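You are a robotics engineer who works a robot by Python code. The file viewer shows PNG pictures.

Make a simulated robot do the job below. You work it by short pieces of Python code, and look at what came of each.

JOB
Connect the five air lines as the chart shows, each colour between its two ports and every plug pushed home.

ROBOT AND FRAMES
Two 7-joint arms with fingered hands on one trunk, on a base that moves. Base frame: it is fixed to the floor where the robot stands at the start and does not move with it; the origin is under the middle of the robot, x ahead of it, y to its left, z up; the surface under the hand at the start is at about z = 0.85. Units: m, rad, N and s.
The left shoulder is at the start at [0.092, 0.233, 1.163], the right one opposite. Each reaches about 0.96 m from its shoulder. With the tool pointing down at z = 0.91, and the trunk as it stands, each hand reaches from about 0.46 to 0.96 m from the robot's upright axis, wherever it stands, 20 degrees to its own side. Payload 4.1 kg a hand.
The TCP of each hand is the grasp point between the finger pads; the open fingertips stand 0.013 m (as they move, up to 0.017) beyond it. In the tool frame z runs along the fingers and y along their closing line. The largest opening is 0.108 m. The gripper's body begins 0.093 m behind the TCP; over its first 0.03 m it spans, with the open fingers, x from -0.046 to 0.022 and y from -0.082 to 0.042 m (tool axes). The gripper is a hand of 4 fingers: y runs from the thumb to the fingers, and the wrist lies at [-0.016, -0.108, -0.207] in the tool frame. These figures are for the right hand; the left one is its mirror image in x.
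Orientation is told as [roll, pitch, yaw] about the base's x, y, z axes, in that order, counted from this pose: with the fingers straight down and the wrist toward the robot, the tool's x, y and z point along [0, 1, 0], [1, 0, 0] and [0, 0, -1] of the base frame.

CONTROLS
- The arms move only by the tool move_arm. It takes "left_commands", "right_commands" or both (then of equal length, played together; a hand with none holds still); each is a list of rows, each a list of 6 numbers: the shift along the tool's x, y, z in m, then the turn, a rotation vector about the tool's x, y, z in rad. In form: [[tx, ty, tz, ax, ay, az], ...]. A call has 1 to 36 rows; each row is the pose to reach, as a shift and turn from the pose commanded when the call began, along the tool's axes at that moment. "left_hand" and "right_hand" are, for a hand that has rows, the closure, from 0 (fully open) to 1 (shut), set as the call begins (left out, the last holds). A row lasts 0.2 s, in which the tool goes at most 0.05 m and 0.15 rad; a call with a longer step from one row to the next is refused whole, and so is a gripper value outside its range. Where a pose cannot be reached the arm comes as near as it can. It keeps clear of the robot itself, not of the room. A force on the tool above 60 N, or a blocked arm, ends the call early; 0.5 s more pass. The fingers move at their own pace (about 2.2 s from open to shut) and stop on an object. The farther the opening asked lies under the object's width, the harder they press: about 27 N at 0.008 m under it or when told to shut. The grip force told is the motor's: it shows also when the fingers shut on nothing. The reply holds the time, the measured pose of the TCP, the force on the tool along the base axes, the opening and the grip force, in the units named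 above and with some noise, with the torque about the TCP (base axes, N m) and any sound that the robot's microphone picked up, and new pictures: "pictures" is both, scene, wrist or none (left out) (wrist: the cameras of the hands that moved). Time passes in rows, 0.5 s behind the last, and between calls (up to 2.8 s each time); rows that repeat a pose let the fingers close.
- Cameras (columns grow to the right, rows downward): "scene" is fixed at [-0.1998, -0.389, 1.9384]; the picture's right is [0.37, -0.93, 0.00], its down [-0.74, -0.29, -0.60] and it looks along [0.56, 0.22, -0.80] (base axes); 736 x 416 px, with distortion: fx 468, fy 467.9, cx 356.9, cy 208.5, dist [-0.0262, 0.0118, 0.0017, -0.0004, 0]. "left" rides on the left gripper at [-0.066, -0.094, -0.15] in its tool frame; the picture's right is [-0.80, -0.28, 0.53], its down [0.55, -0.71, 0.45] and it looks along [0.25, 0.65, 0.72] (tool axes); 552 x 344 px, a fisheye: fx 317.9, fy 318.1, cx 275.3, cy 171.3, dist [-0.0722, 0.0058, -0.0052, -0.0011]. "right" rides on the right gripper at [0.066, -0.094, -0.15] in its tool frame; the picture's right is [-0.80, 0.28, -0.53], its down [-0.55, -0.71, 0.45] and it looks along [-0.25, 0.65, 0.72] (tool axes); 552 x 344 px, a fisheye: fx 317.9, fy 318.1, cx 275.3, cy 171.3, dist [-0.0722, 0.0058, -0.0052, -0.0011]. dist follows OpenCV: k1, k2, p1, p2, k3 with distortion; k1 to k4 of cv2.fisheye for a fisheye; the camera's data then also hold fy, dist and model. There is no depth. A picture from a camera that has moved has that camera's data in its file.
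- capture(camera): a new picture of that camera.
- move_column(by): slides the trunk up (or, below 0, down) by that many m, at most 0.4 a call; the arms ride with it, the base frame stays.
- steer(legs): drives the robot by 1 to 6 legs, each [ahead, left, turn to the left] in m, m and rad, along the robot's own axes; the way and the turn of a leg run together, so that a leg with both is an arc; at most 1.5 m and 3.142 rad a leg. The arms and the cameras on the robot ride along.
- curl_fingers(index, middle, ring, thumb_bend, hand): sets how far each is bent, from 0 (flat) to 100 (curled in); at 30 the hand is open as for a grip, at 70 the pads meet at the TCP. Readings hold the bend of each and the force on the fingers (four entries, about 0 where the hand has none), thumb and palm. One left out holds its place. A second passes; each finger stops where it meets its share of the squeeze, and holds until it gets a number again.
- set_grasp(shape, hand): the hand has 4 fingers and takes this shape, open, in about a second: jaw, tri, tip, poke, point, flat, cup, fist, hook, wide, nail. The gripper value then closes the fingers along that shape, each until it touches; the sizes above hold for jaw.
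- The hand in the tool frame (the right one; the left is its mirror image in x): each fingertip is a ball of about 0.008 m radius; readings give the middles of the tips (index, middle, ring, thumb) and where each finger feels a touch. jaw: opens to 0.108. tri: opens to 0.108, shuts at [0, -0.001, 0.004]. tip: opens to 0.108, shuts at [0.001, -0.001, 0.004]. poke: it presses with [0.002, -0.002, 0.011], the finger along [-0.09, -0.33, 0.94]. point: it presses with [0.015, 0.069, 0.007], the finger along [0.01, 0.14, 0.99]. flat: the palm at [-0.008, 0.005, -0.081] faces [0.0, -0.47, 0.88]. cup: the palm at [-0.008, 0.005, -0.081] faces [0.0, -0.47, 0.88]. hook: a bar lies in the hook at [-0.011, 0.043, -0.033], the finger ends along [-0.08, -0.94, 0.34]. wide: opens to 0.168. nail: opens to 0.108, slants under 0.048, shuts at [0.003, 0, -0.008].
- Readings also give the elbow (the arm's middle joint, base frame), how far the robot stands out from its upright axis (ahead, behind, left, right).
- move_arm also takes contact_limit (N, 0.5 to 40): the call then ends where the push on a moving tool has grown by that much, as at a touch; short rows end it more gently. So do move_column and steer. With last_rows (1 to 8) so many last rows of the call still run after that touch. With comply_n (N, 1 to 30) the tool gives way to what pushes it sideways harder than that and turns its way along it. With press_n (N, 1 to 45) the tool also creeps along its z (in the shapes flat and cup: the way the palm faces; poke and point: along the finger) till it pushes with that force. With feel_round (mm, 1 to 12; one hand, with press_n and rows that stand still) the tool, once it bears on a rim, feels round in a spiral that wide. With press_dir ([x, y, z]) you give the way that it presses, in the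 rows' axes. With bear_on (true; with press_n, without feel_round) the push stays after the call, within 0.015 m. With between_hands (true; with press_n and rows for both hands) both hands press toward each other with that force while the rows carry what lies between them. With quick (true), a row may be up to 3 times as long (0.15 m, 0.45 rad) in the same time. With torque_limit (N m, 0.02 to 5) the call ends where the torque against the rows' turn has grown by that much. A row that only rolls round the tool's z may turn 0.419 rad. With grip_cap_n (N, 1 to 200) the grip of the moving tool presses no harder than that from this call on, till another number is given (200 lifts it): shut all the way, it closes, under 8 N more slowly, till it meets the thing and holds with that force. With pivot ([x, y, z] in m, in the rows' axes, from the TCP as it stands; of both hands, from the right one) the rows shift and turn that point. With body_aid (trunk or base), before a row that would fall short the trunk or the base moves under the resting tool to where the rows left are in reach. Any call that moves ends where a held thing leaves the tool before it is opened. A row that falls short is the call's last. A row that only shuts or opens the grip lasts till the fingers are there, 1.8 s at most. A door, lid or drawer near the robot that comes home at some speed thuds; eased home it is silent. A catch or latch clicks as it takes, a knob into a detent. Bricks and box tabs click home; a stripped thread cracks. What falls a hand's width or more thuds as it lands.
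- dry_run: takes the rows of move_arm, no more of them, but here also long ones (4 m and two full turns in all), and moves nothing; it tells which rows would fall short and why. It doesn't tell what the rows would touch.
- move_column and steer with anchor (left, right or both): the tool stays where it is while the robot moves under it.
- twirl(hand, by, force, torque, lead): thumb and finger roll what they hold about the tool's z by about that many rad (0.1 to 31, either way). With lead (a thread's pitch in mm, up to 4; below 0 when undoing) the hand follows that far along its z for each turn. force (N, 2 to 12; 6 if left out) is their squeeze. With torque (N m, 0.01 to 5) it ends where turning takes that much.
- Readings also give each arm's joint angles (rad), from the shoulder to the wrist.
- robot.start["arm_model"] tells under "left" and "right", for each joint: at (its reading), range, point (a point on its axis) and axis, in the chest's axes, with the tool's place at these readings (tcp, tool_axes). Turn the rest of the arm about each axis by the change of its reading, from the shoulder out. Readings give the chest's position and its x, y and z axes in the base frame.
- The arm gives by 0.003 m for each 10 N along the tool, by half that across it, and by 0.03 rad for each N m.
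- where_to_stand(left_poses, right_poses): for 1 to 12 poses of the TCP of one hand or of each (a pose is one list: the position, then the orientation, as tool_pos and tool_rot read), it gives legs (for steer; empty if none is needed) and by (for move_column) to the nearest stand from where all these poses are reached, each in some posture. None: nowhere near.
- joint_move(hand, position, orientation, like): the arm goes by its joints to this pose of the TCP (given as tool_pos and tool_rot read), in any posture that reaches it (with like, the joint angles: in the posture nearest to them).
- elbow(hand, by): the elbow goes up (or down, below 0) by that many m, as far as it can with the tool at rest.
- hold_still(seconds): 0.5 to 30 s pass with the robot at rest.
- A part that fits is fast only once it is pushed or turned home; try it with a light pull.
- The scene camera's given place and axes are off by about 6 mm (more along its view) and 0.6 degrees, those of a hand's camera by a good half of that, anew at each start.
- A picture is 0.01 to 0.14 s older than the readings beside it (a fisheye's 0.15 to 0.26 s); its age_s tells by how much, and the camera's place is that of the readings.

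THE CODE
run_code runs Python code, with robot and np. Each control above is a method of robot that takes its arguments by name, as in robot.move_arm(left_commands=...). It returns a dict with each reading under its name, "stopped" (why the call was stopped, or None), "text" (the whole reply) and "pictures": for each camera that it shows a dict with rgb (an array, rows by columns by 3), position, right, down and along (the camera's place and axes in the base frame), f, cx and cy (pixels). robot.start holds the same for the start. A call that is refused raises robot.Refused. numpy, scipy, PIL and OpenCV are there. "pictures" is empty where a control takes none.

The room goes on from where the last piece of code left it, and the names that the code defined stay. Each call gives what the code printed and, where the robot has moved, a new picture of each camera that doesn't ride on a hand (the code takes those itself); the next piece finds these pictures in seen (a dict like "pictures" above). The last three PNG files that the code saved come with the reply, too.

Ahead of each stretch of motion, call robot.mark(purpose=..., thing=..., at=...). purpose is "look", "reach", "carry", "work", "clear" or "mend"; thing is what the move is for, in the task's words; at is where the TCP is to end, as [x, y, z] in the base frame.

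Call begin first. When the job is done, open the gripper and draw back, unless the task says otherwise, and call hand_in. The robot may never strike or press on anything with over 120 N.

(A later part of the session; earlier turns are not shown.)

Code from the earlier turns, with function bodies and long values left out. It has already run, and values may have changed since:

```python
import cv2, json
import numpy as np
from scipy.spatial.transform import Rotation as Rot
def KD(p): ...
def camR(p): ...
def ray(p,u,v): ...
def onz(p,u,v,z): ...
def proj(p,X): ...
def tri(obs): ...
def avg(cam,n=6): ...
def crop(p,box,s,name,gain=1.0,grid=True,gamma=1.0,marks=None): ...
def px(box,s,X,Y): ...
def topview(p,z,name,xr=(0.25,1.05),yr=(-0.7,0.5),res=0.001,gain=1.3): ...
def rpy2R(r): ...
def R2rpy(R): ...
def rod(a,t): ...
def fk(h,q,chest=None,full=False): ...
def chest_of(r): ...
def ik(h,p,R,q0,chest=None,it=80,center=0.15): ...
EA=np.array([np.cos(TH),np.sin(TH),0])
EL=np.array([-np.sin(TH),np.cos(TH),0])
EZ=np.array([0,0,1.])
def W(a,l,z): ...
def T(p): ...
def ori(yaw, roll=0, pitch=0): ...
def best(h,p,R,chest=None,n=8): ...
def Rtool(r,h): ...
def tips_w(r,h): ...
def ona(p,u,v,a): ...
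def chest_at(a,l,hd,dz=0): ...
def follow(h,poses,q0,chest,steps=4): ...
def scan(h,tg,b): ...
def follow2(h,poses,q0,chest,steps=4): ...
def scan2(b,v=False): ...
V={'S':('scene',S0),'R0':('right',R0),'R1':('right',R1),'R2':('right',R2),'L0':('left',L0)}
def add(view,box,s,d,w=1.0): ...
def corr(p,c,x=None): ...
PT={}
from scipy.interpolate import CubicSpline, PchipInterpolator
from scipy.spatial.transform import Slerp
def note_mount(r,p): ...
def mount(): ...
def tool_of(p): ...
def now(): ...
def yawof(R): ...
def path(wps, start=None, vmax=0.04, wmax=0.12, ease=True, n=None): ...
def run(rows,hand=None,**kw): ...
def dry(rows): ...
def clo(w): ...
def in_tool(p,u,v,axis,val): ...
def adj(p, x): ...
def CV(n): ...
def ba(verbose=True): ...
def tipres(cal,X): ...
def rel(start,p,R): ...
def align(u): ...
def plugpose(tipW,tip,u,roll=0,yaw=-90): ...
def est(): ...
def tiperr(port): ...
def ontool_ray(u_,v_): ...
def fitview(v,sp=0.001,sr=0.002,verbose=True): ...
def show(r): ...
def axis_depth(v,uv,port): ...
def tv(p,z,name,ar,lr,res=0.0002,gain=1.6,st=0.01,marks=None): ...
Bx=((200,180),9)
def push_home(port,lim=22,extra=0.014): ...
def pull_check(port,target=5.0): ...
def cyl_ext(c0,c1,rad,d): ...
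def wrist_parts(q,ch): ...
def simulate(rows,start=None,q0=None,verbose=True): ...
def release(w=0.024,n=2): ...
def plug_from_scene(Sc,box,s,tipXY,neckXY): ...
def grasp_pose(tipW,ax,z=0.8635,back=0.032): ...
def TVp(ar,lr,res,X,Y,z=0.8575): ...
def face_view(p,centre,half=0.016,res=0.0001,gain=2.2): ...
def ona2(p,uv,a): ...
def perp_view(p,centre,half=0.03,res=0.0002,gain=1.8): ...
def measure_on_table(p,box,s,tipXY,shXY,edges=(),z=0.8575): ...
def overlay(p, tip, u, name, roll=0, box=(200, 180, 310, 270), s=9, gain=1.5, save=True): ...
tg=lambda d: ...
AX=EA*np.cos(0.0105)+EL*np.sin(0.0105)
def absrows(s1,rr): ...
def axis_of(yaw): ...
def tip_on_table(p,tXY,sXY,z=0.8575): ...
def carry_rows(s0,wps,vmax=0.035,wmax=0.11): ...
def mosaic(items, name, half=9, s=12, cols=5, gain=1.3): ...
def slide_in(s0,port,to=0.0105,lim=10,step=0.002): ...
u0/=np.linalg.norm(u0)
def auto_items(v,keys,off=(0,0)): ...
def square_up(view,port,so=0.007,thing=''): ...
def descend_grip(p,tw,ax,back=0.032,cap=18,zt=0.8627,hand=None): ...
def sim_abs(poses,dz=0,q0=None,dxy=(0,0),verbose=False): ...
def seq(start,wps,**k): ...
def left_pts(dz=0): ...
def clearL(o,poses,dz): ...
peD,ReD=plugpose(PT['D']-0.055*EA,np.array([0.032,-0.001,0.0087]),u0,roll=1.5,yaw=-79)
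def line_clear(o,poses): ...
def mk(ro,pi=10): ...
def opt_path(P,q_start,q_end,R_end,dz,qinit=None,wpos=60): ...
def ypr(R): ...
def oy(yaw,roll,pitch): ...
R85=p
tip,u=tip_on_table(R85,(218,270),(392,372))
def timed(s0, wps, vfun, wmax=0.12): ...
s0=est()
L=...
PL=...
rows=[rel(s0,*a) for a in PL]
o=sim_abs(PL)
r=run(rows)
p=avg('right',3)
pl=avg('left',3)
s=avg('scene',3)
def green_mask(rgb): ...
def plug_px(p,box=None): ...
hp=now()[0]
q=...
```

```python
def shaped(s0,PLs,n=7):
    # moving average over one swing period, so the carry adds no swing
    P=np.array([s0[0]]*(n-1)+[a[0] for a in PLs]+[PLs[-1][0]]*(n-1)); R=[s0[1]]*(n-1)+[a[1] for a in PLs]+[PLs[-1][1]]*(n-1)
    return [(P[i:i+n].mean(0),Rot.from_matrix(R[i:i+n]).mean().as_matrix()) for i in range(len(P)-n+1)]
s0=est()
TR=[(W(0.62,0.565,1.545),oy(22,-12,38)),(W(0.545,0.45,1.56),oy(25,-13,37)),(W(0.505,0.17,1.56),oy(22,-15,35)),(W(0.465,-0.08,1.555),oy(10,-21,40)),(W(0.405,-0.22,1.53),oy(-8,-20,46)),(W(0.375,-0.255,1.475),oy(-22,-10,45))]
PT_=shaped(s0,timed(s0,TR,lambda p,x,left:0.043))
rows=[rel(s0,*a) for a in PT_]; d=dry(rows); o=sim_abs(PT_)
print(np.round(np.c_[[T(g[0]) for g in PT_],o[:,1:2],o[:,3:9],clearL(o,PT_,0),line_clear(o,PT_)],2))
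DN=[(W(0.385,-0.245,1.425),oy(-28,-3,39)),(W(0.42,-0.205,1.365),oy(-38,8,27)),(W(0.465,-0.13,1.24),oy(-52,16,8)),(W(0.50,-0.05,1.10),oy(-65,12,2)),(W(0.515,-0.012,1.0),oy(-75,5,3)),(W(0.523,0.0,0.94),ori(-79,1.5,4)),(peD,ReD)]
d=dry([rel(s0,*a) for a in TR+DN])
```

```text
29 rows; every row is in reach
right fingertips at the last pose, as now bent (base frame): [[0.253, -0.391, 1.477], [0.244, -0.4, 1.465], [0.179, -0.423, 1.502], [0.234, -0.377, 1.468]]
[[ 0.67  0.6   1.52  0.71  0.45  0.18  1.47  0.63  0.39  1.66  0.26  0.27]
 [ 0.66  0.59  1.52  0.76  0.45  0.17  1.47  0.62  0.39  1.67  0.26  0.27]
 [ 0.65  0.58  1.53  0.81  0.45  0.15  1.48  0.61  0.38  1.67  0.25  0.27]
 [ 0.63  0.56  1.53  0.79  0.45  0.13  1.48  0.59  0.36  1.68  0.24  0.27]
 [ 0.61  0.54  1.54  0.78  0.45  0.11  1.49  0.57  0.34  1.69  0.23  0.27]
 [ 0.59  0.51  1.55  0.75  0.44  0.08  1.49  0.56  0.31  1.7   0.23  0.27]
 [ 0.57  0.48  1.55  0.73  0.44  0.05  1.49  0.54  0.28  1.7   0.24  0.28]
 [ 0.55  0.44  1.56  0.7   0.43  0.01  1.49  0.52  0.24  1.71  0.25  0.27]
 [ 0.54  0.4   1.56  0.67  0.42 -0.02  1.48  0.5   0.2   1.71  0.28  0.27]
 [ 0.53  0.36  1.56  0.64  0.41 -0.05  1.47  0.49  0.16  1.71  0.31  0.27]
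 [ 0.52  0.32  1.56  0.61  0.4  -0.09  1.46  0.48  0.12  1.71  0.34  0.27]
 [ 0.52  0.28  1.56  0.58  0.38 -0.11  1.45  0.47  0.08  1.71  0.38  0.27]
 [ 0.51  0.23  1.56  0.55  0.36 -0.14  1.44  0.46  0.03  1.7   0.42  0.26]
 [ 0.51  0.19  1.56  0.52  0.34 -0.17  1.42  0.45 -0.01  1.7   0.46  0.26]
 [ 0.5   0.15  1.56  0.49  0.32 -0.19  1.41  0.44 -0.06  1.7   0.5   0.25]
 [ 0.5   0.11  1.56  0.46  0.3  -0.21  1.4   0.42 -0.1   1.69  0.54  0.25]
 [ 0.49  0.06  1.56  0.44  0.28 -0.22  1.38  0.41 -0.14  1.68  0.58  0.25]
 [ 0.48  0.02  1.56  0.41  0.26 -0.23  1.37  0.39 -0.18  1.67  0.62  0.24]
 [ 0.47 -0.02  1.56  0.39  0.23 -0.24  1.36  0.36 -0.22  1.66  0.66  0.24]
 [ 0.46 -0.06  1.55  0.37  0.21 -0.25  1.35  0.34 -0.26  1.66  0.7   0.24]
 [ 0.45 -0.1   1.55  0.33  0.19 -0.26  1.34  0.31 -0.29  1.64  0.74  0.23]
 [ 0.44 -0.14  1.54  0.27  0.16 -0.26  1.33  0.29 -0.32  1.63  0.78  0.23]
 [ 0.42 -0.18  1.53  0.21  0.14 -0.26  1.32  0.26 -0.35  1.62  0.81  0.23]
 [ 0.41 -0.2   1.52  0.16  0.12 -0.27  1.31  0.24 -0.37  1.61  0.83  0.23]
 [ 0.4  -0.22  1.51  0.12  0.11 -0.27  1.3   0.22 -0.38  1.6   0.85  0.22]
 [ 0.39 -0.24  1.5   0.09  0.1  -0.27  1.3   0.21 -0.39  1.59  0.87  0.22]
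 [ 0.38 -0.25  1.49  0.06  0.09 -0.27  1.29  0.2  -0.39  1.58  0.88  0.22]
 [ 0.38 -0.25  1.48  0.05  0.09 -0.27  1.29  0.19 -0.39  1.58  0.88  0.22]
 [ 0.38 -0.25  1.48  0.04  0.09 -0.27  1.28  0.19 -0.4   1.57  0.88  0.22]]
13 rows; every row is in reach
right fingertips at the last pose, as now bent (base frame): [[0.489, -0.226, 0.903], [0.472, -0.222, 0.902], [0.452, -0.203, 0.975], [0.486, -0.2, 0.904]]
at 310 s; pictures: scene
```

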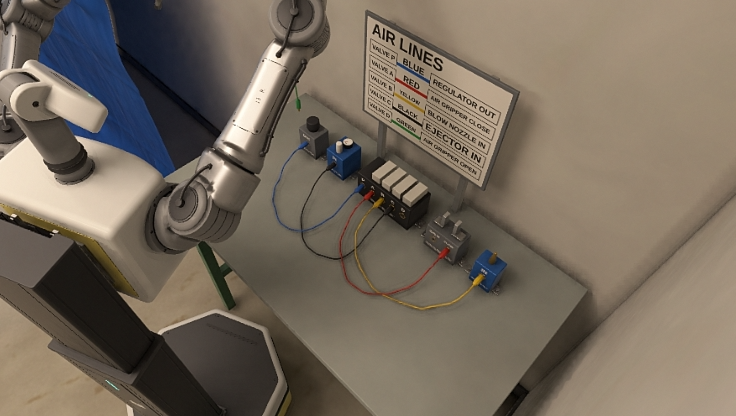

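```python
TR[0]=(W(0.615,0.59,1.56),oy(22,-12,38)); TR[1]=(W(0.53,0.48,1.57),oy(25,-13,37)); TR[2]=(W(0.495,0.17,1.565),oy(22,-15,35))
PT_=shaped(s0,timed(s0,TR,lambda p,x,left:0.043))
rows=[rel(s0,*a) for a in PT_]; d=dry(rows); o=sim_abs(PT_); print(clearL(o,PT_,0).min(),line_clear(o,PT_).min())
assert 'every row' in d['text'] and clearL(o,PT_,0).min()>0.17
robot.mark(purpose='carry',thing='green air line: carry it hanging to the front, on its way to VALVE D',at=PT_[-1][0].tolist())
r=run(rows); print(r['right_fingertips'])
p=robot.capture(camera='right')['pictures']['right']; crop(p,(0,0,552,344),2,'a.png',gain=1.3)
```

```text
30 rows; every row is in reach
right fingertips at the last pose, as now bent (base frame): [[0.253, -0.392, 1.478], [0.244, -0.4, 1.465], [0.179, -0.423, 1.502], [0.234, -0.377, 1.468]]
0.21696885497451246 0.21965833581094313
t 321.3 stopped  | T [ 0.3758 -0.2572  1.4702] yaw -28.9 tilt [-6.4 45.8 -2.7] F(a,l,z) [-0.  -0.2 -0.7]  w 0.012 grip 12.6 ff [4.8, 5.7, 0.1, 0.0, 9.2, 0.0] q [2.028, 2.499, -0.883, 1.316, -1.326, 1.819, -2.567] elbow [ 0.1  -0.27  1.28]
   right_touch [[0.009, 0.0067, 0.004], [-0.0071, 0.007, 0.0043], None, [0.0019, -0.0067, 0.0055]]
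   right joints allow a turn about the tool's z of [1.047, -0.524]
[[0.0087, 0.0116, 0.0035], [-0.0092, 0.0118, 0.0027], [-0.0274, -0.0052, -0.0709], [-0.0004, -0.0125, 0.003]]
at 322 s; pictures: scene, a.png
```

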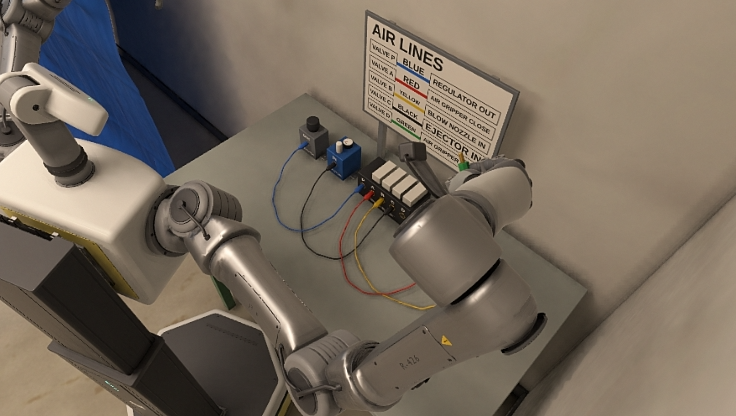

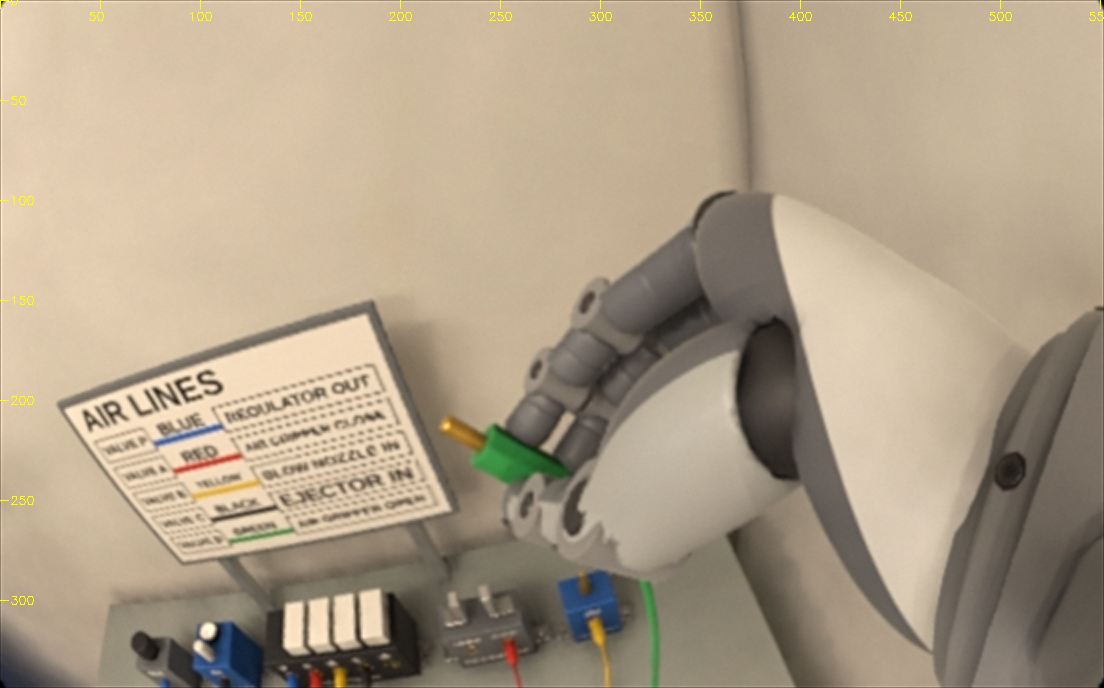

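```python
s0=est()
peD,ReD=plugpose(PT['D']-0.055*EA,np.array([0.032,-0.001,0.0088]),u0,roll=1.5,yaw=-79)
DN=[(W(0.382,-0.25,1.425),oy(-27,-4,40)),(W(0.415,-0.205,1.365),oy(-38,8,27)),(W(0.46,-0.13,1.24),oy(-52,16,8)),(W(0.497,-0.05,1.10),oy(-65,12,2)),(W(0.515,-0.012,1.0),oy(-75,5,3)),(W(0.523,0.0,0.94),ori(-79,1.5,4)),(peD,ReD)]
PD=timed(s0,DN,lambda p,x,left:min(0.009+0.22*x,0.038,0.005+0.4*left),wmax=0.11)
rows=[rel(s0,*a) for a in PD]; d=dry(rows); o=sim_abs(PD); print(o[:,1].min(),o[:,0].max(),np.round(o[-1,9:],2))
assert 'every row' in d['text']
robot.mark(purpose='carry',thing='green air line plug to VALVE D',at=peD.tolist())
r=run(rows); print(r['right_fingertips'])
p=avg('right'); R87=p; V['R87']=('right',p); c=corr(p,'right')
crop(p,(0,0,552,344),2,'a.png',gain=1.5,marks=[proj(c,PT[k][None])[0] for k in 'PABCD']); overlay(p,tip,u,'b.png',gain=1.7)
```

```text
23 rows; every row is in reach
right fingertips at the last pose, as now bent (base frame): [[0.489, -0.23, 0.906], [0.472, -0.225, 0.904], [0.452, -0.206, 0.977], [0.487, -0.204, 0.906]]
0.0 0.5925217057092063 [ 1.05  1.61 -1.41  2.12 -2.02  1.65 -0.46]
t 331.7 stopped  | T [0.5284 0.0008 0.91  ] yaw -79.6 tilt [1.4 4.6 0.1] F(a,l,z) [-0.4  0.6  0. ]  w 0.0086 grip 17.8 ff [6.5, 8.4, 0.0, 0.0, 12.4, 0.1] q [1.37, 1.609, -1.805, 2.131, -2.0, 1.539, -0.41] elbow [ 0.41 -0.16  1.32]
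   right_touch [[0.0084, 0.0074, 0.005], [-0.0065, 0.0057, 0.0044], None, [0.001, -0.0046, 0.0055]]
   right joints allow a turn about the tool's z of [3.84, -1.745]
[[0.0088, 0.0107, 0.0039], [-0.0091, 0.0113, 0.0032], [-0.0274, -0.0052, -0.0709], [0.0009, -0.0115, 0.0034]]
at 332 s; pictures: scene, a.png, b.png
```

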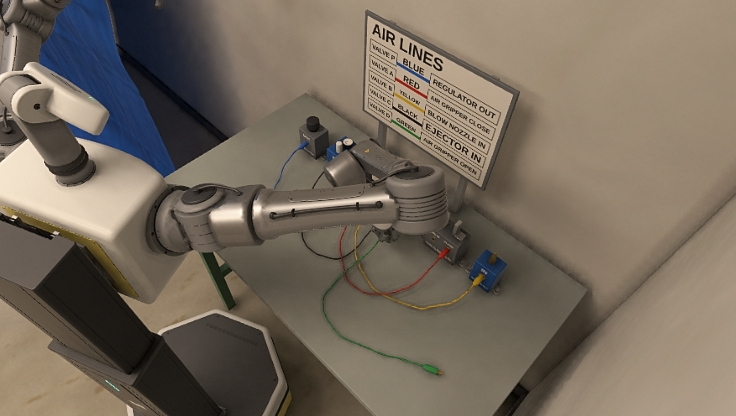

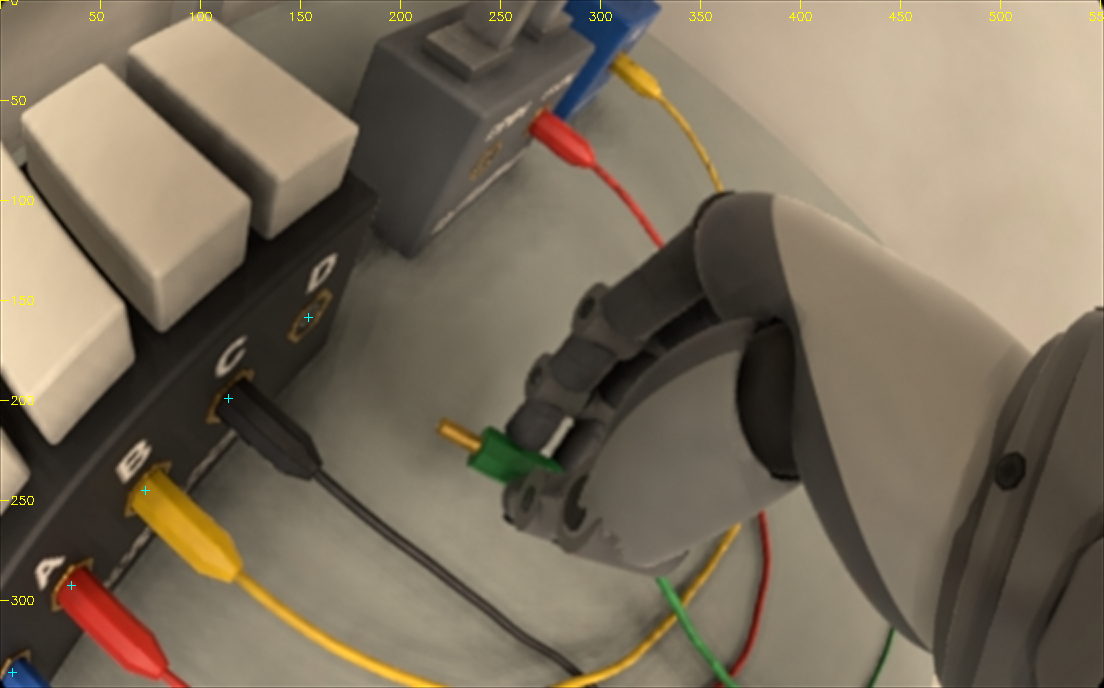

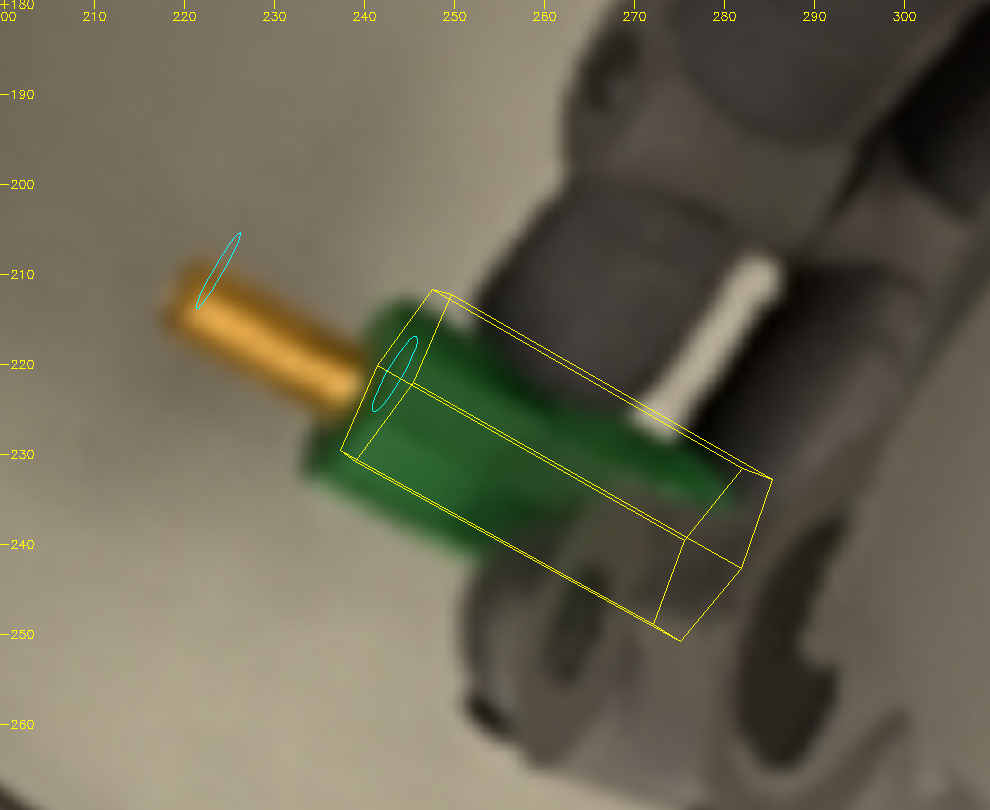

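```python
for zt in (0.008,0.009,0.010,0.011):
    t_=in_tool(R87,*px(*Bx,180,293),2,zt); s_=in_tool(R87,*px(*Bx,352,385),2,zt-0.0011); uu=(t_-s_)/np.linalg.norm(t_-s_)
    print(t_,s_,uu,t_-uu*t_[0]/uu[0])
it=auto_items('R87',['D','OPEN','C'],(0.5,-0.5))
put1=mosaic(it,'a.png',half=18,s=9,cols=3,gain=2.4)
it2=auto_items('R87',['bFR','dFR','cBL','vTFR','vBFR','gBFL','gTFL','s1FL','nTFR'],(0.5,-0.5))
put2=mosaic(it2,'b.png',gain=1.7)
overlay(R87,in_tool(R87,*px(*Bx,180,293),2,0.0095),(1,-0.02,0.08),'c.png',roll=30,gain=2.2)
```

```text
[ 0.034  -0.0022  0.008 ] [ 0.0208 -0.0018  0.0069] [ 0.9962 -0.0248  0.0832] [ 0.     -0.0013  0.0052]
[ 0.0338 -0.0016  0.009 ] [ 0.0205 -0.0012  0.0079] [ 0.9963 -0.0251  0.0827] [ 0.     -0.0007  0.0062]
[ 0.0336 -0.001   0.01  ] [ 0.0202 -0.0006  0.0089] [ 0.9963 -0.0254  0.0822] [ 0.     -0.0001  0.0072]
[ 0.0334 -0.0004  0.011 ] [ 0.02   -0.0001  0.0099] [ 0.9963 -0.0257  0.0817] [0.     0.0005 0.0083]
at 332 s; pictures: a.png, b.png, c.png
```

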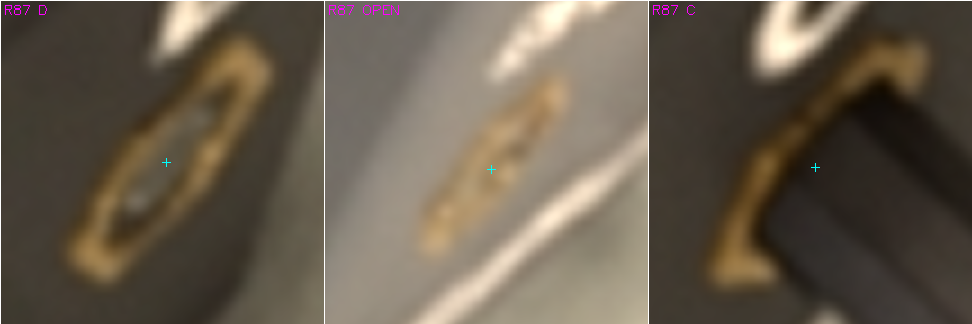

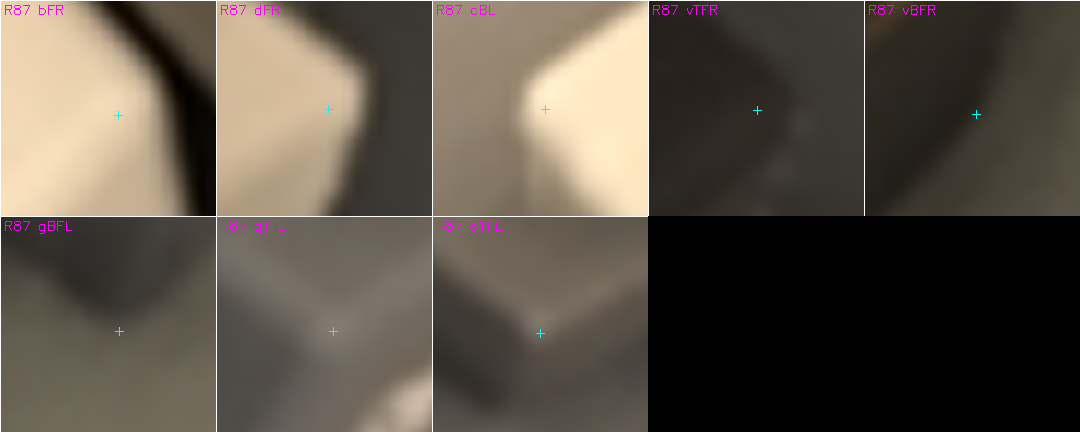

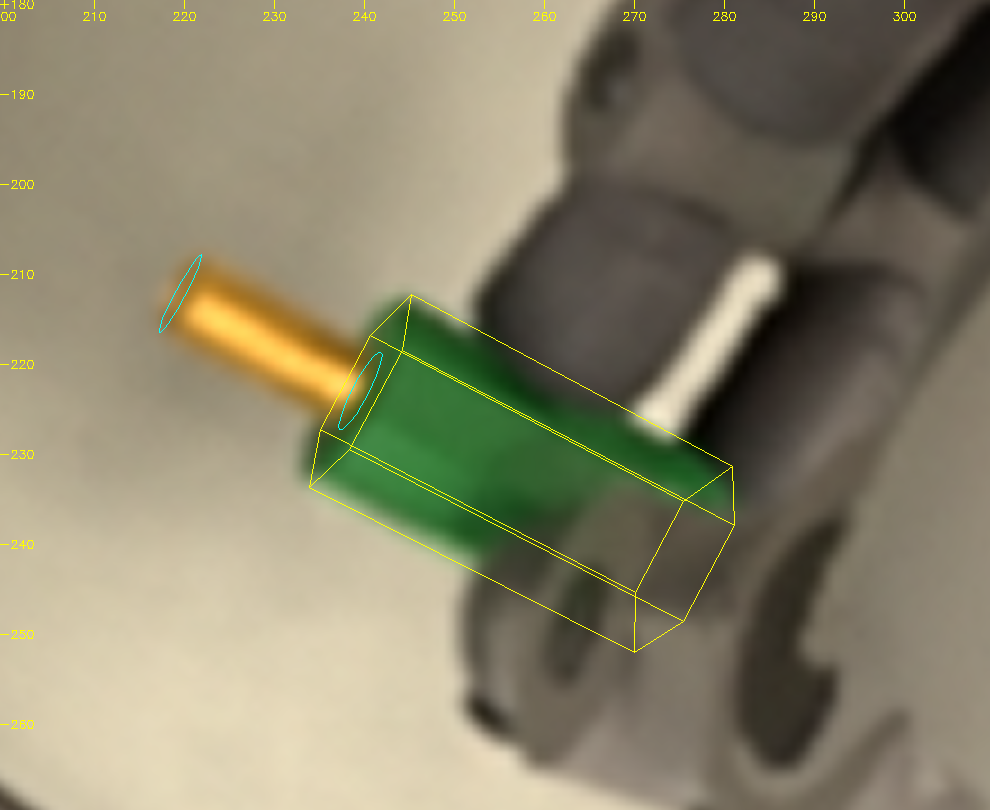

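```python
put1([(168,158),(494,165),(818,163)],1.0)
put2([(128,100),(340,92),(553,103),(772,110),(985,118),(116,328),(330,328),(540,328)],0.7)
s0=fitview('R87')
tip=in_tool(R87,*px(*Bx,180,293),2,0.0089); print(tip)
u=np.array([1,-0.033,0.07]); u/=np.linalg.norm(u)
port=W(0.6145,0.0079,0.9022); print(T(PT['D']))
r=square_up('R87',port,thing='green air line plug to VALVE D')
p=avg('right'); R88=p; V['R88']=('right',p); c=corr(p,'right')
overlay(p,tip,u,'a.png',roll=30,box=(170,170,290,280),s=8,gain=1.9)
it2=auto_items('R88',['bFR','dFR','cBL','bBR','vTFR','j1FL','j1FR','s1FL','gTFL','gTFR'])
put2=mosaic(it2,'b.png',gain=1.7)
```

```text
R87 dv [ 0.1  0.7 -0.5] [-0.0004 -0.0002 -0.0006] rms 0.26
[ 0.0338 -0.0016  0.0089]
[0.6144 0.008  0.9023]
max a of wrist 0.660 (last 0.660), min margin 0.42, max err 0.0000, elbow min l -0.16, last q [ 1.35  1.52 -1.75  1.9  -1.86  1.57 -0.4 ] fe [0.6035 0.0874 1.1362]
t 333.2 stopped  | T [0.5735 0.0037 0.907 ] yaw -91.3 tilt [1.7 3.7 0.1] F(a,l,z) [ 0.1 -0.5 -0.5]  w 0.0085 grip 17.9 ff [6.5, 8.1, 0.0, 0.1, 12.8, 0.0] q [1.36, 1.525, -1.77, 1.895, -1.855, 1.56, -0.407] elbow [ 0.43 -0.14  1.3 ]
   right_touch [[0.0096, 0.0065, 0.0055], [-0.0074, 0.0052, 0.005], None, [0.0013, -0.0059, 0.005]]
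   right joints allow a turn about the tool's z of [3.665, -1.92]
[-6.4 -2.8 -1.9]
[[0.0103, 0.0107, 0.0033], [-0.0091, 0.0113, 0.0032], [-0.0274, -0.0052, -0.0709], [0.0009, -0.0115, 0.0034]]
at 333 s; pictures: scene, a.png, b.png
```

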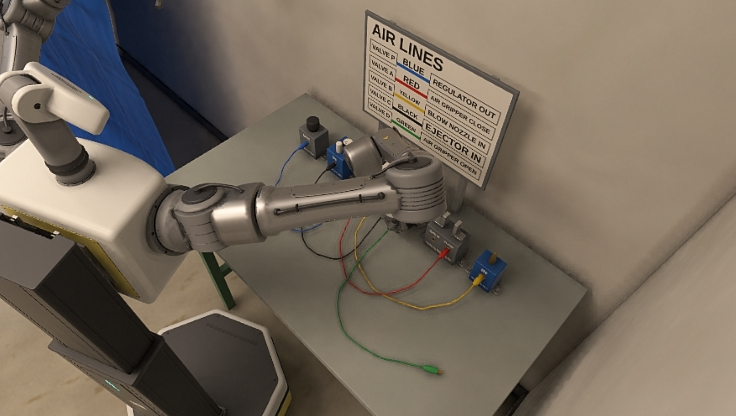

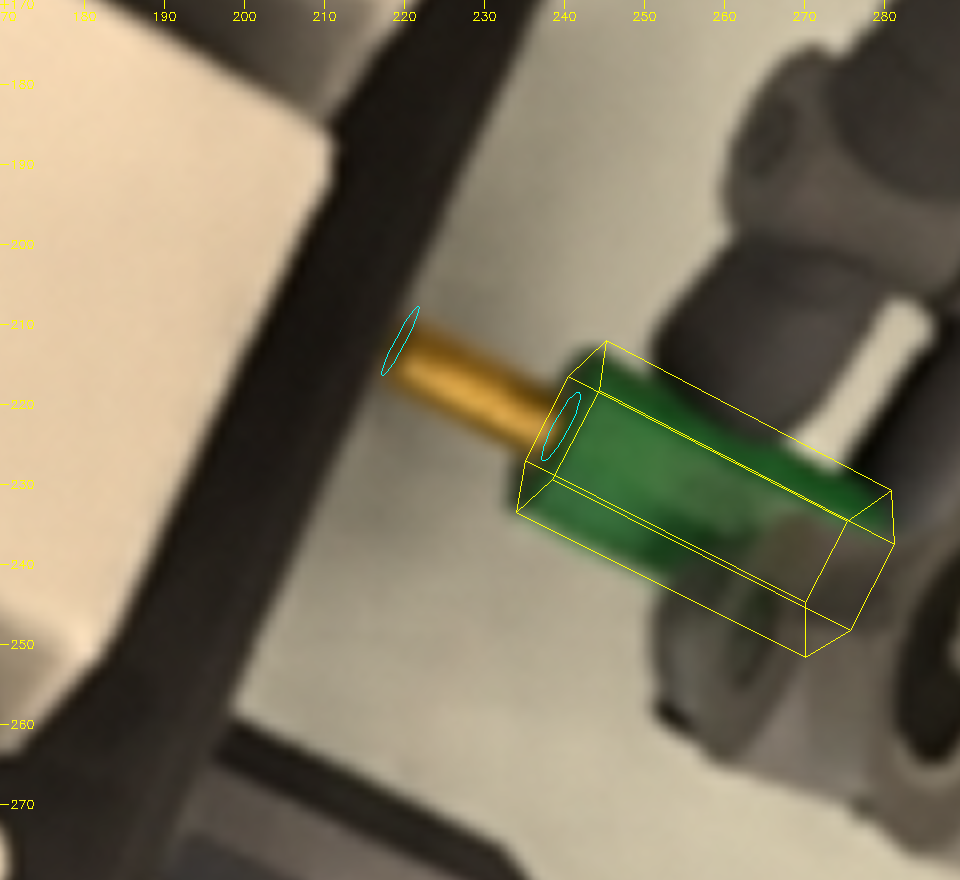

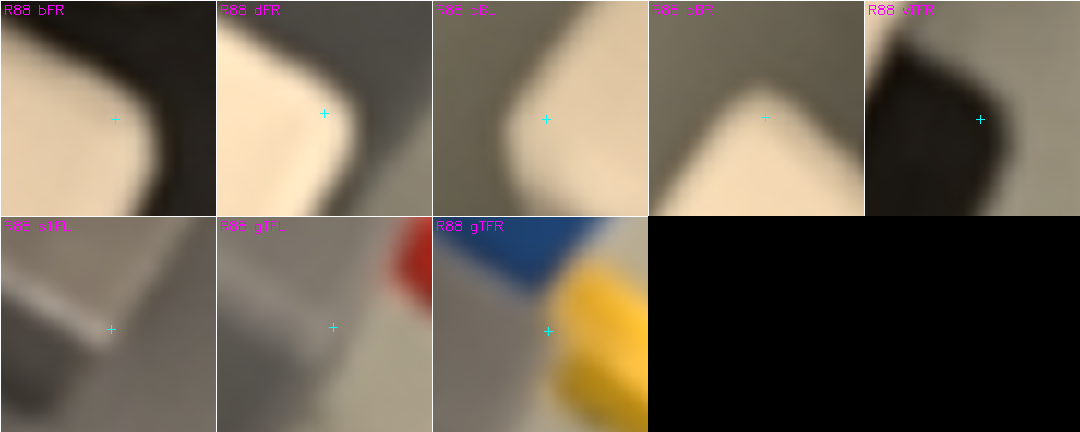

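```python
put2([(122,128),(326,122),(540,130),(760,117),(980,126),(100,335),(315,338),None],0.7)
s0=fitview('R88')
tip=in_tool(R88,*px((170,170),8,397,346),2,0.0092); print(tip)
print(T(s0[0]+s0[1]@tip-port)*1000, tiperr(port), T(s0[0]), T(now()[0]))
```

```text
R88 dv [-0.  -0.2  0.3] [-0.0015  0.0015 -0.0009] rms 0.32
[ 0.0338 -0.002   0.0092]
[-6.1207 -2.2407 -2.0105] [-6.4 -2.4 -2.2] [0.5741 0.0043 0.9072] [0.5741 0.0045 0.907 ]
at 333 s; pictures: none, as the robot has not moved
```

```python
robot.mark(purpose='work',thing='push green plug into VALVE D',at=(port+0.015*AX-s0[1]@tip).tolist())
r=slide_in(s0,port,step=0.0018)
p=avg('right'); R89=p; overlay(p,tip,u,'b.png',roll=30,box=(170,170,310,310),s=6,gain=1.9)
```

```text
t 335.7 stopped  | T [0.5887 0.0074 0.9091] yaw -91.3 tilt [1.7 3.5 0.1] F(a,l,z) [-6.3  0.3  1. ]  w 0.0083 grip 18.0 ff [6.7, 8.6, 0.1, 0.0, 12.6, 0.0] q [1.361, 1.506, -1.759, 1.845, -1.845, 1.564, -0.442] elbow [ 0.43 -0.14  1.3 ]
   right_touch [[0.0107, 0.0057, 0.0046], [-0.0074, 0.006, 0.0047], None, [0.0014, -0.0053, 0.0043]]
   right joints allow a turn about the tool's z of [3.665, -1.92]
tip [8.3 0.5 0.4] [[0.0103, 0.0107, 0.0033], [-0.0091, 0.0113, 0.0032], [-0.0274, -0.0052, -0.0709], [0.0009, -0.0115, 0.0034]]
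at 336 s; pictures: scene, b.png
```

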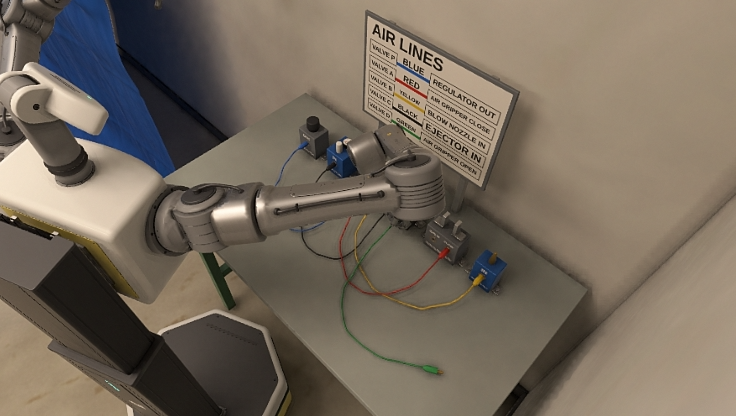

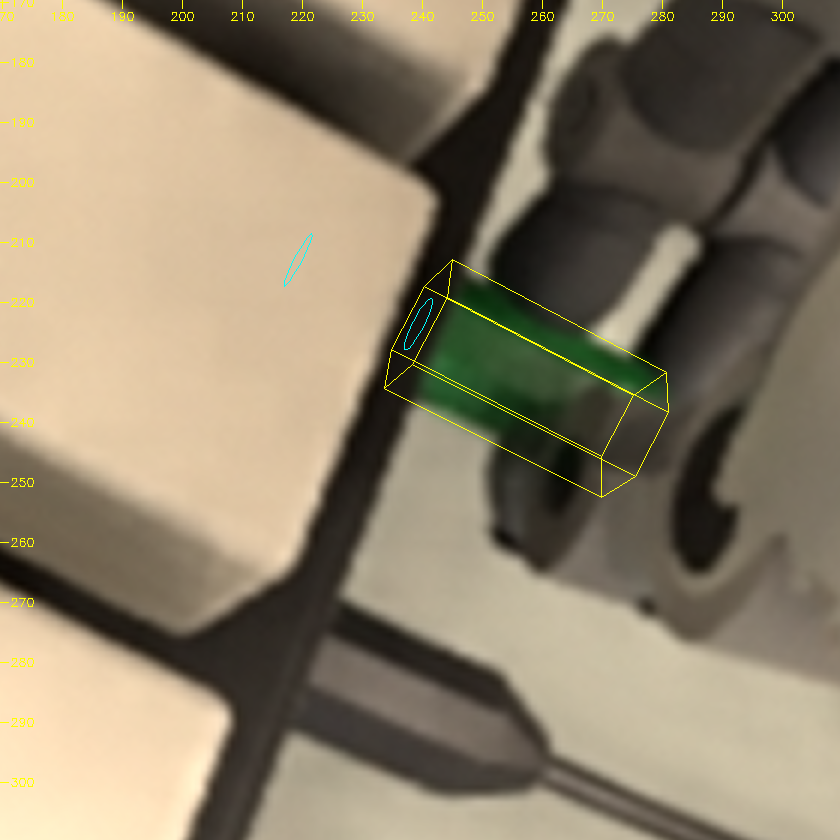

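```python
r=push_home(port,extra=0.0145); print(r['right_fingertips'])
if r.get('heard')=='snap':
    robot.mark(purpose='work',thing='light pull on green plug in VALVE D',at=(est()[0]-0.003*EA).tolist())
    r=pull_check(port,6)
p=avg('right'); overlay(p,tip,u,'c.png',roll=30,box=(170,170,310,310),s=5,gain=1.9)
s=avg('scene',8); cs=corr(s,'scene')
tv(cs,0.8575,'a.png',(0.18,0.70),(-0.48,0.25),res=0.0007,st=0.05,gain=1.4)
tv(cs,0.8575,'b.png',(0.27,0.39),(-0.38,-0.24),res=0.00016,gain=1.4)
```

```text
t 338.0 stopped  | T [0.5965 0.0089 0.9103] yaw -91.5 tilt [1.4 3.  0. ] F(a,l,z) [-27.4   0.4   2.4]  w 0.0072 grip 25.9 ff [9.7, 18.0, 0.0, 0.1, 22.4, 0.0] q [1.36, 1.487, -1.754, 1.798, -1.834, 1.566, -0.473] elbow [ 0.44 -0.13  1.3 ]
   right_touch [[0.0088, 0.0057, 0.0044], [-0.0063, 0.0059, 0.005], None, [0.0006, -0.006, 0.0051]]
   right joints allow a turn about the tool's z of [3.84, -1.92]
   heard snap
tip [15.8  1.1  0.8] heard snap
[[0.0101, 0.0098, 0.0034], [-0.0092, 0.0095, 0.0023], [-0.0274, -0.0052, -0.0709], [0.0009, -0.0115, 0.0034]]
t 339.7 stopped  | T [0.5925 0.0089 0.9099] yaw -91.3 tilt [1.7 4.1 0.1] F(a,l,z) [7.  1.6 2.8] ('mean', array([5.77, 1.3 , 2.74])) w 0.0068 grip 25.9 ff [11.2, 8.9, 0.1, 0.1, 20.4, 0.0] q [1.358, 1.506, -1.751, 1.843, -1.854, 1.564, -0.436] elbow [ 0.43 -0.14  1.3 ]
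   right_touch [[0.0095, 0.007, 0.0052], [-0.0096, 0.0057, 0.0075], None, [0.001, -0.0051, 0.0057]]
   right joints allow a turn about the tool's z of [3.665, -1.92]
tip [13.7  2.2  0.5]
at 340 s; pictures: scene, c.png, a.png, b.png
```

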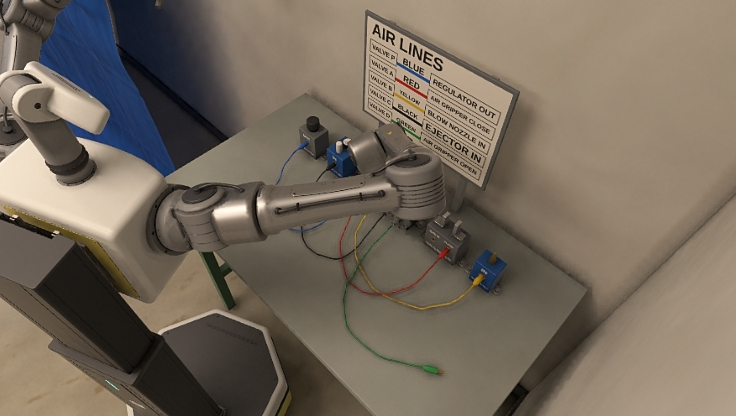

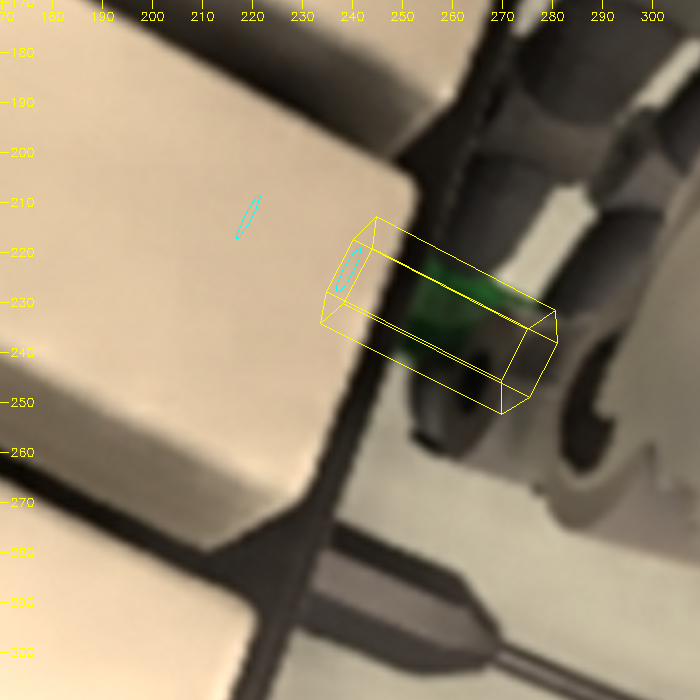

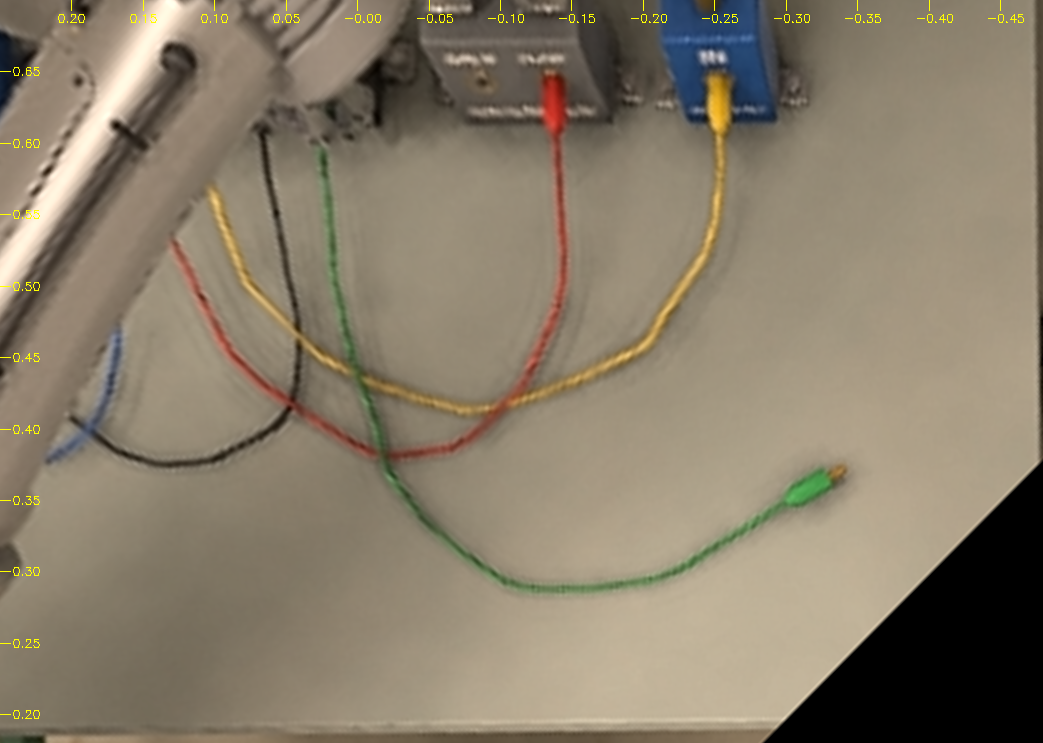

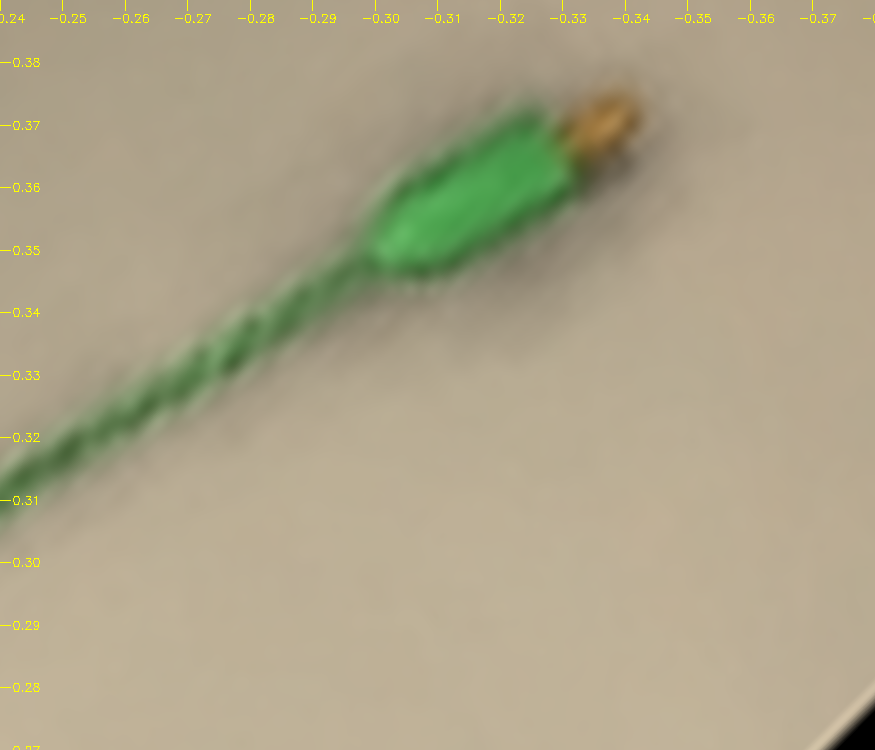

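```python
tw=W(0.3745,-0.3405,0.8575); ax=axis_of(-149.5)
gp,Rg,yw=grasp_pose(tw,ax); hov=gp+0.02*EZ
mkw=lambda s0:[(s0[0]+0.028*EZ-0.006*EA,s0[1]),(W(0.54,-0.05,0.955),ori(-99,1.5,4)),(W(0.41,-0.25,0.93),ori(-136,1.5,4)),(hov+0.012*EZ+0.004*EA+0.006*EL,ori(-148,1.5,4)),(hov,Rg)]
s0=est(); rows=path(mkw(s0),start=s0,vmax=0.04,wmax=0.12); o=simulate(rows); d=dry(rows+[rel(s0,gp,Rg)]); assert 'every row' in d['text']
robot.mark(purpose='clear',thing='green plug in VALVE D',at=(est()[0]+0.03*EZ).tolist())
r=release(0.019)
s0=est(); rows=path(mkw(s0),start=s0,vmax=0.04,wmax=0.12)
robot.mark(purpose='reach',thing='green air line plug (second end)',at=gp.tolist())
r=run(rows)
p=avg('right'); R90=p; c=corr(p,'right')
crop(p,(0,0,552,344),2,'a.png',gain=1.3); crop(p,(190,190,300,290),9,'b.png',gain=1.6,marks=[proj(c,np.array([tw,tw-0.014*ax,tw-0.0493*ax]))[i] for i in range(3)])
```

```text
max a of wrist 0.678 (last 0.499), min margin 0.37, max err 0.0000, elbow min l -0.24, last q [ 0.91  2.1  -1.95  1.73 -1.49  1.16 -0.34] fe [ 0.4473 -0.2957  1.1079]
15 rows; every row is in reach
right fingertips at the last pose, as now bent (base frame): [[0.184, -0.441, 0.862], [0.183, -0.421, 0.86], [0.193, -0.398, 0.933], [0.203, -0.43, 0.862]]
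t 340.6 stopped  | T [0.5924 0.0084 0.9097] yaw -91.5 tilt [1.6 4.  0.1] F(a,l,z) [-0.6 -0.3 -0.3]  w 0.015 grip 0.1 ff [0.0, 0.1, 0.0, 0.1, 0.1, 0.0] q [1.358, 1.503, -1.751, 1.836, -1.848, 1.566, -0.443] elbow [ 0.43 -0.14  1.3 ]
   right joints allow a turn about the tool's z of [3.665, -1.92]
t 344.6 stopped  | T [ 0.3574 -0.3155  0.8818] yaw -149.4 tilt [1.5 4.  0.1] F(a,l,z) [ 0.4 -0.2  0.6]  w 0.0191 grip 0.0 ff [0.0, 0.0, 0.1, 0.0, 0.0, 0.1] q [1.154, 2.115, -2.15, 1.707, -1.545, 1.203, -0.342] elbow [ 0.23 -0.25  1.36]
   right joints allow a turn about the tool's z of [3.491, -3.84]
at 345 s; pictures: scene, a.png, b.png
```

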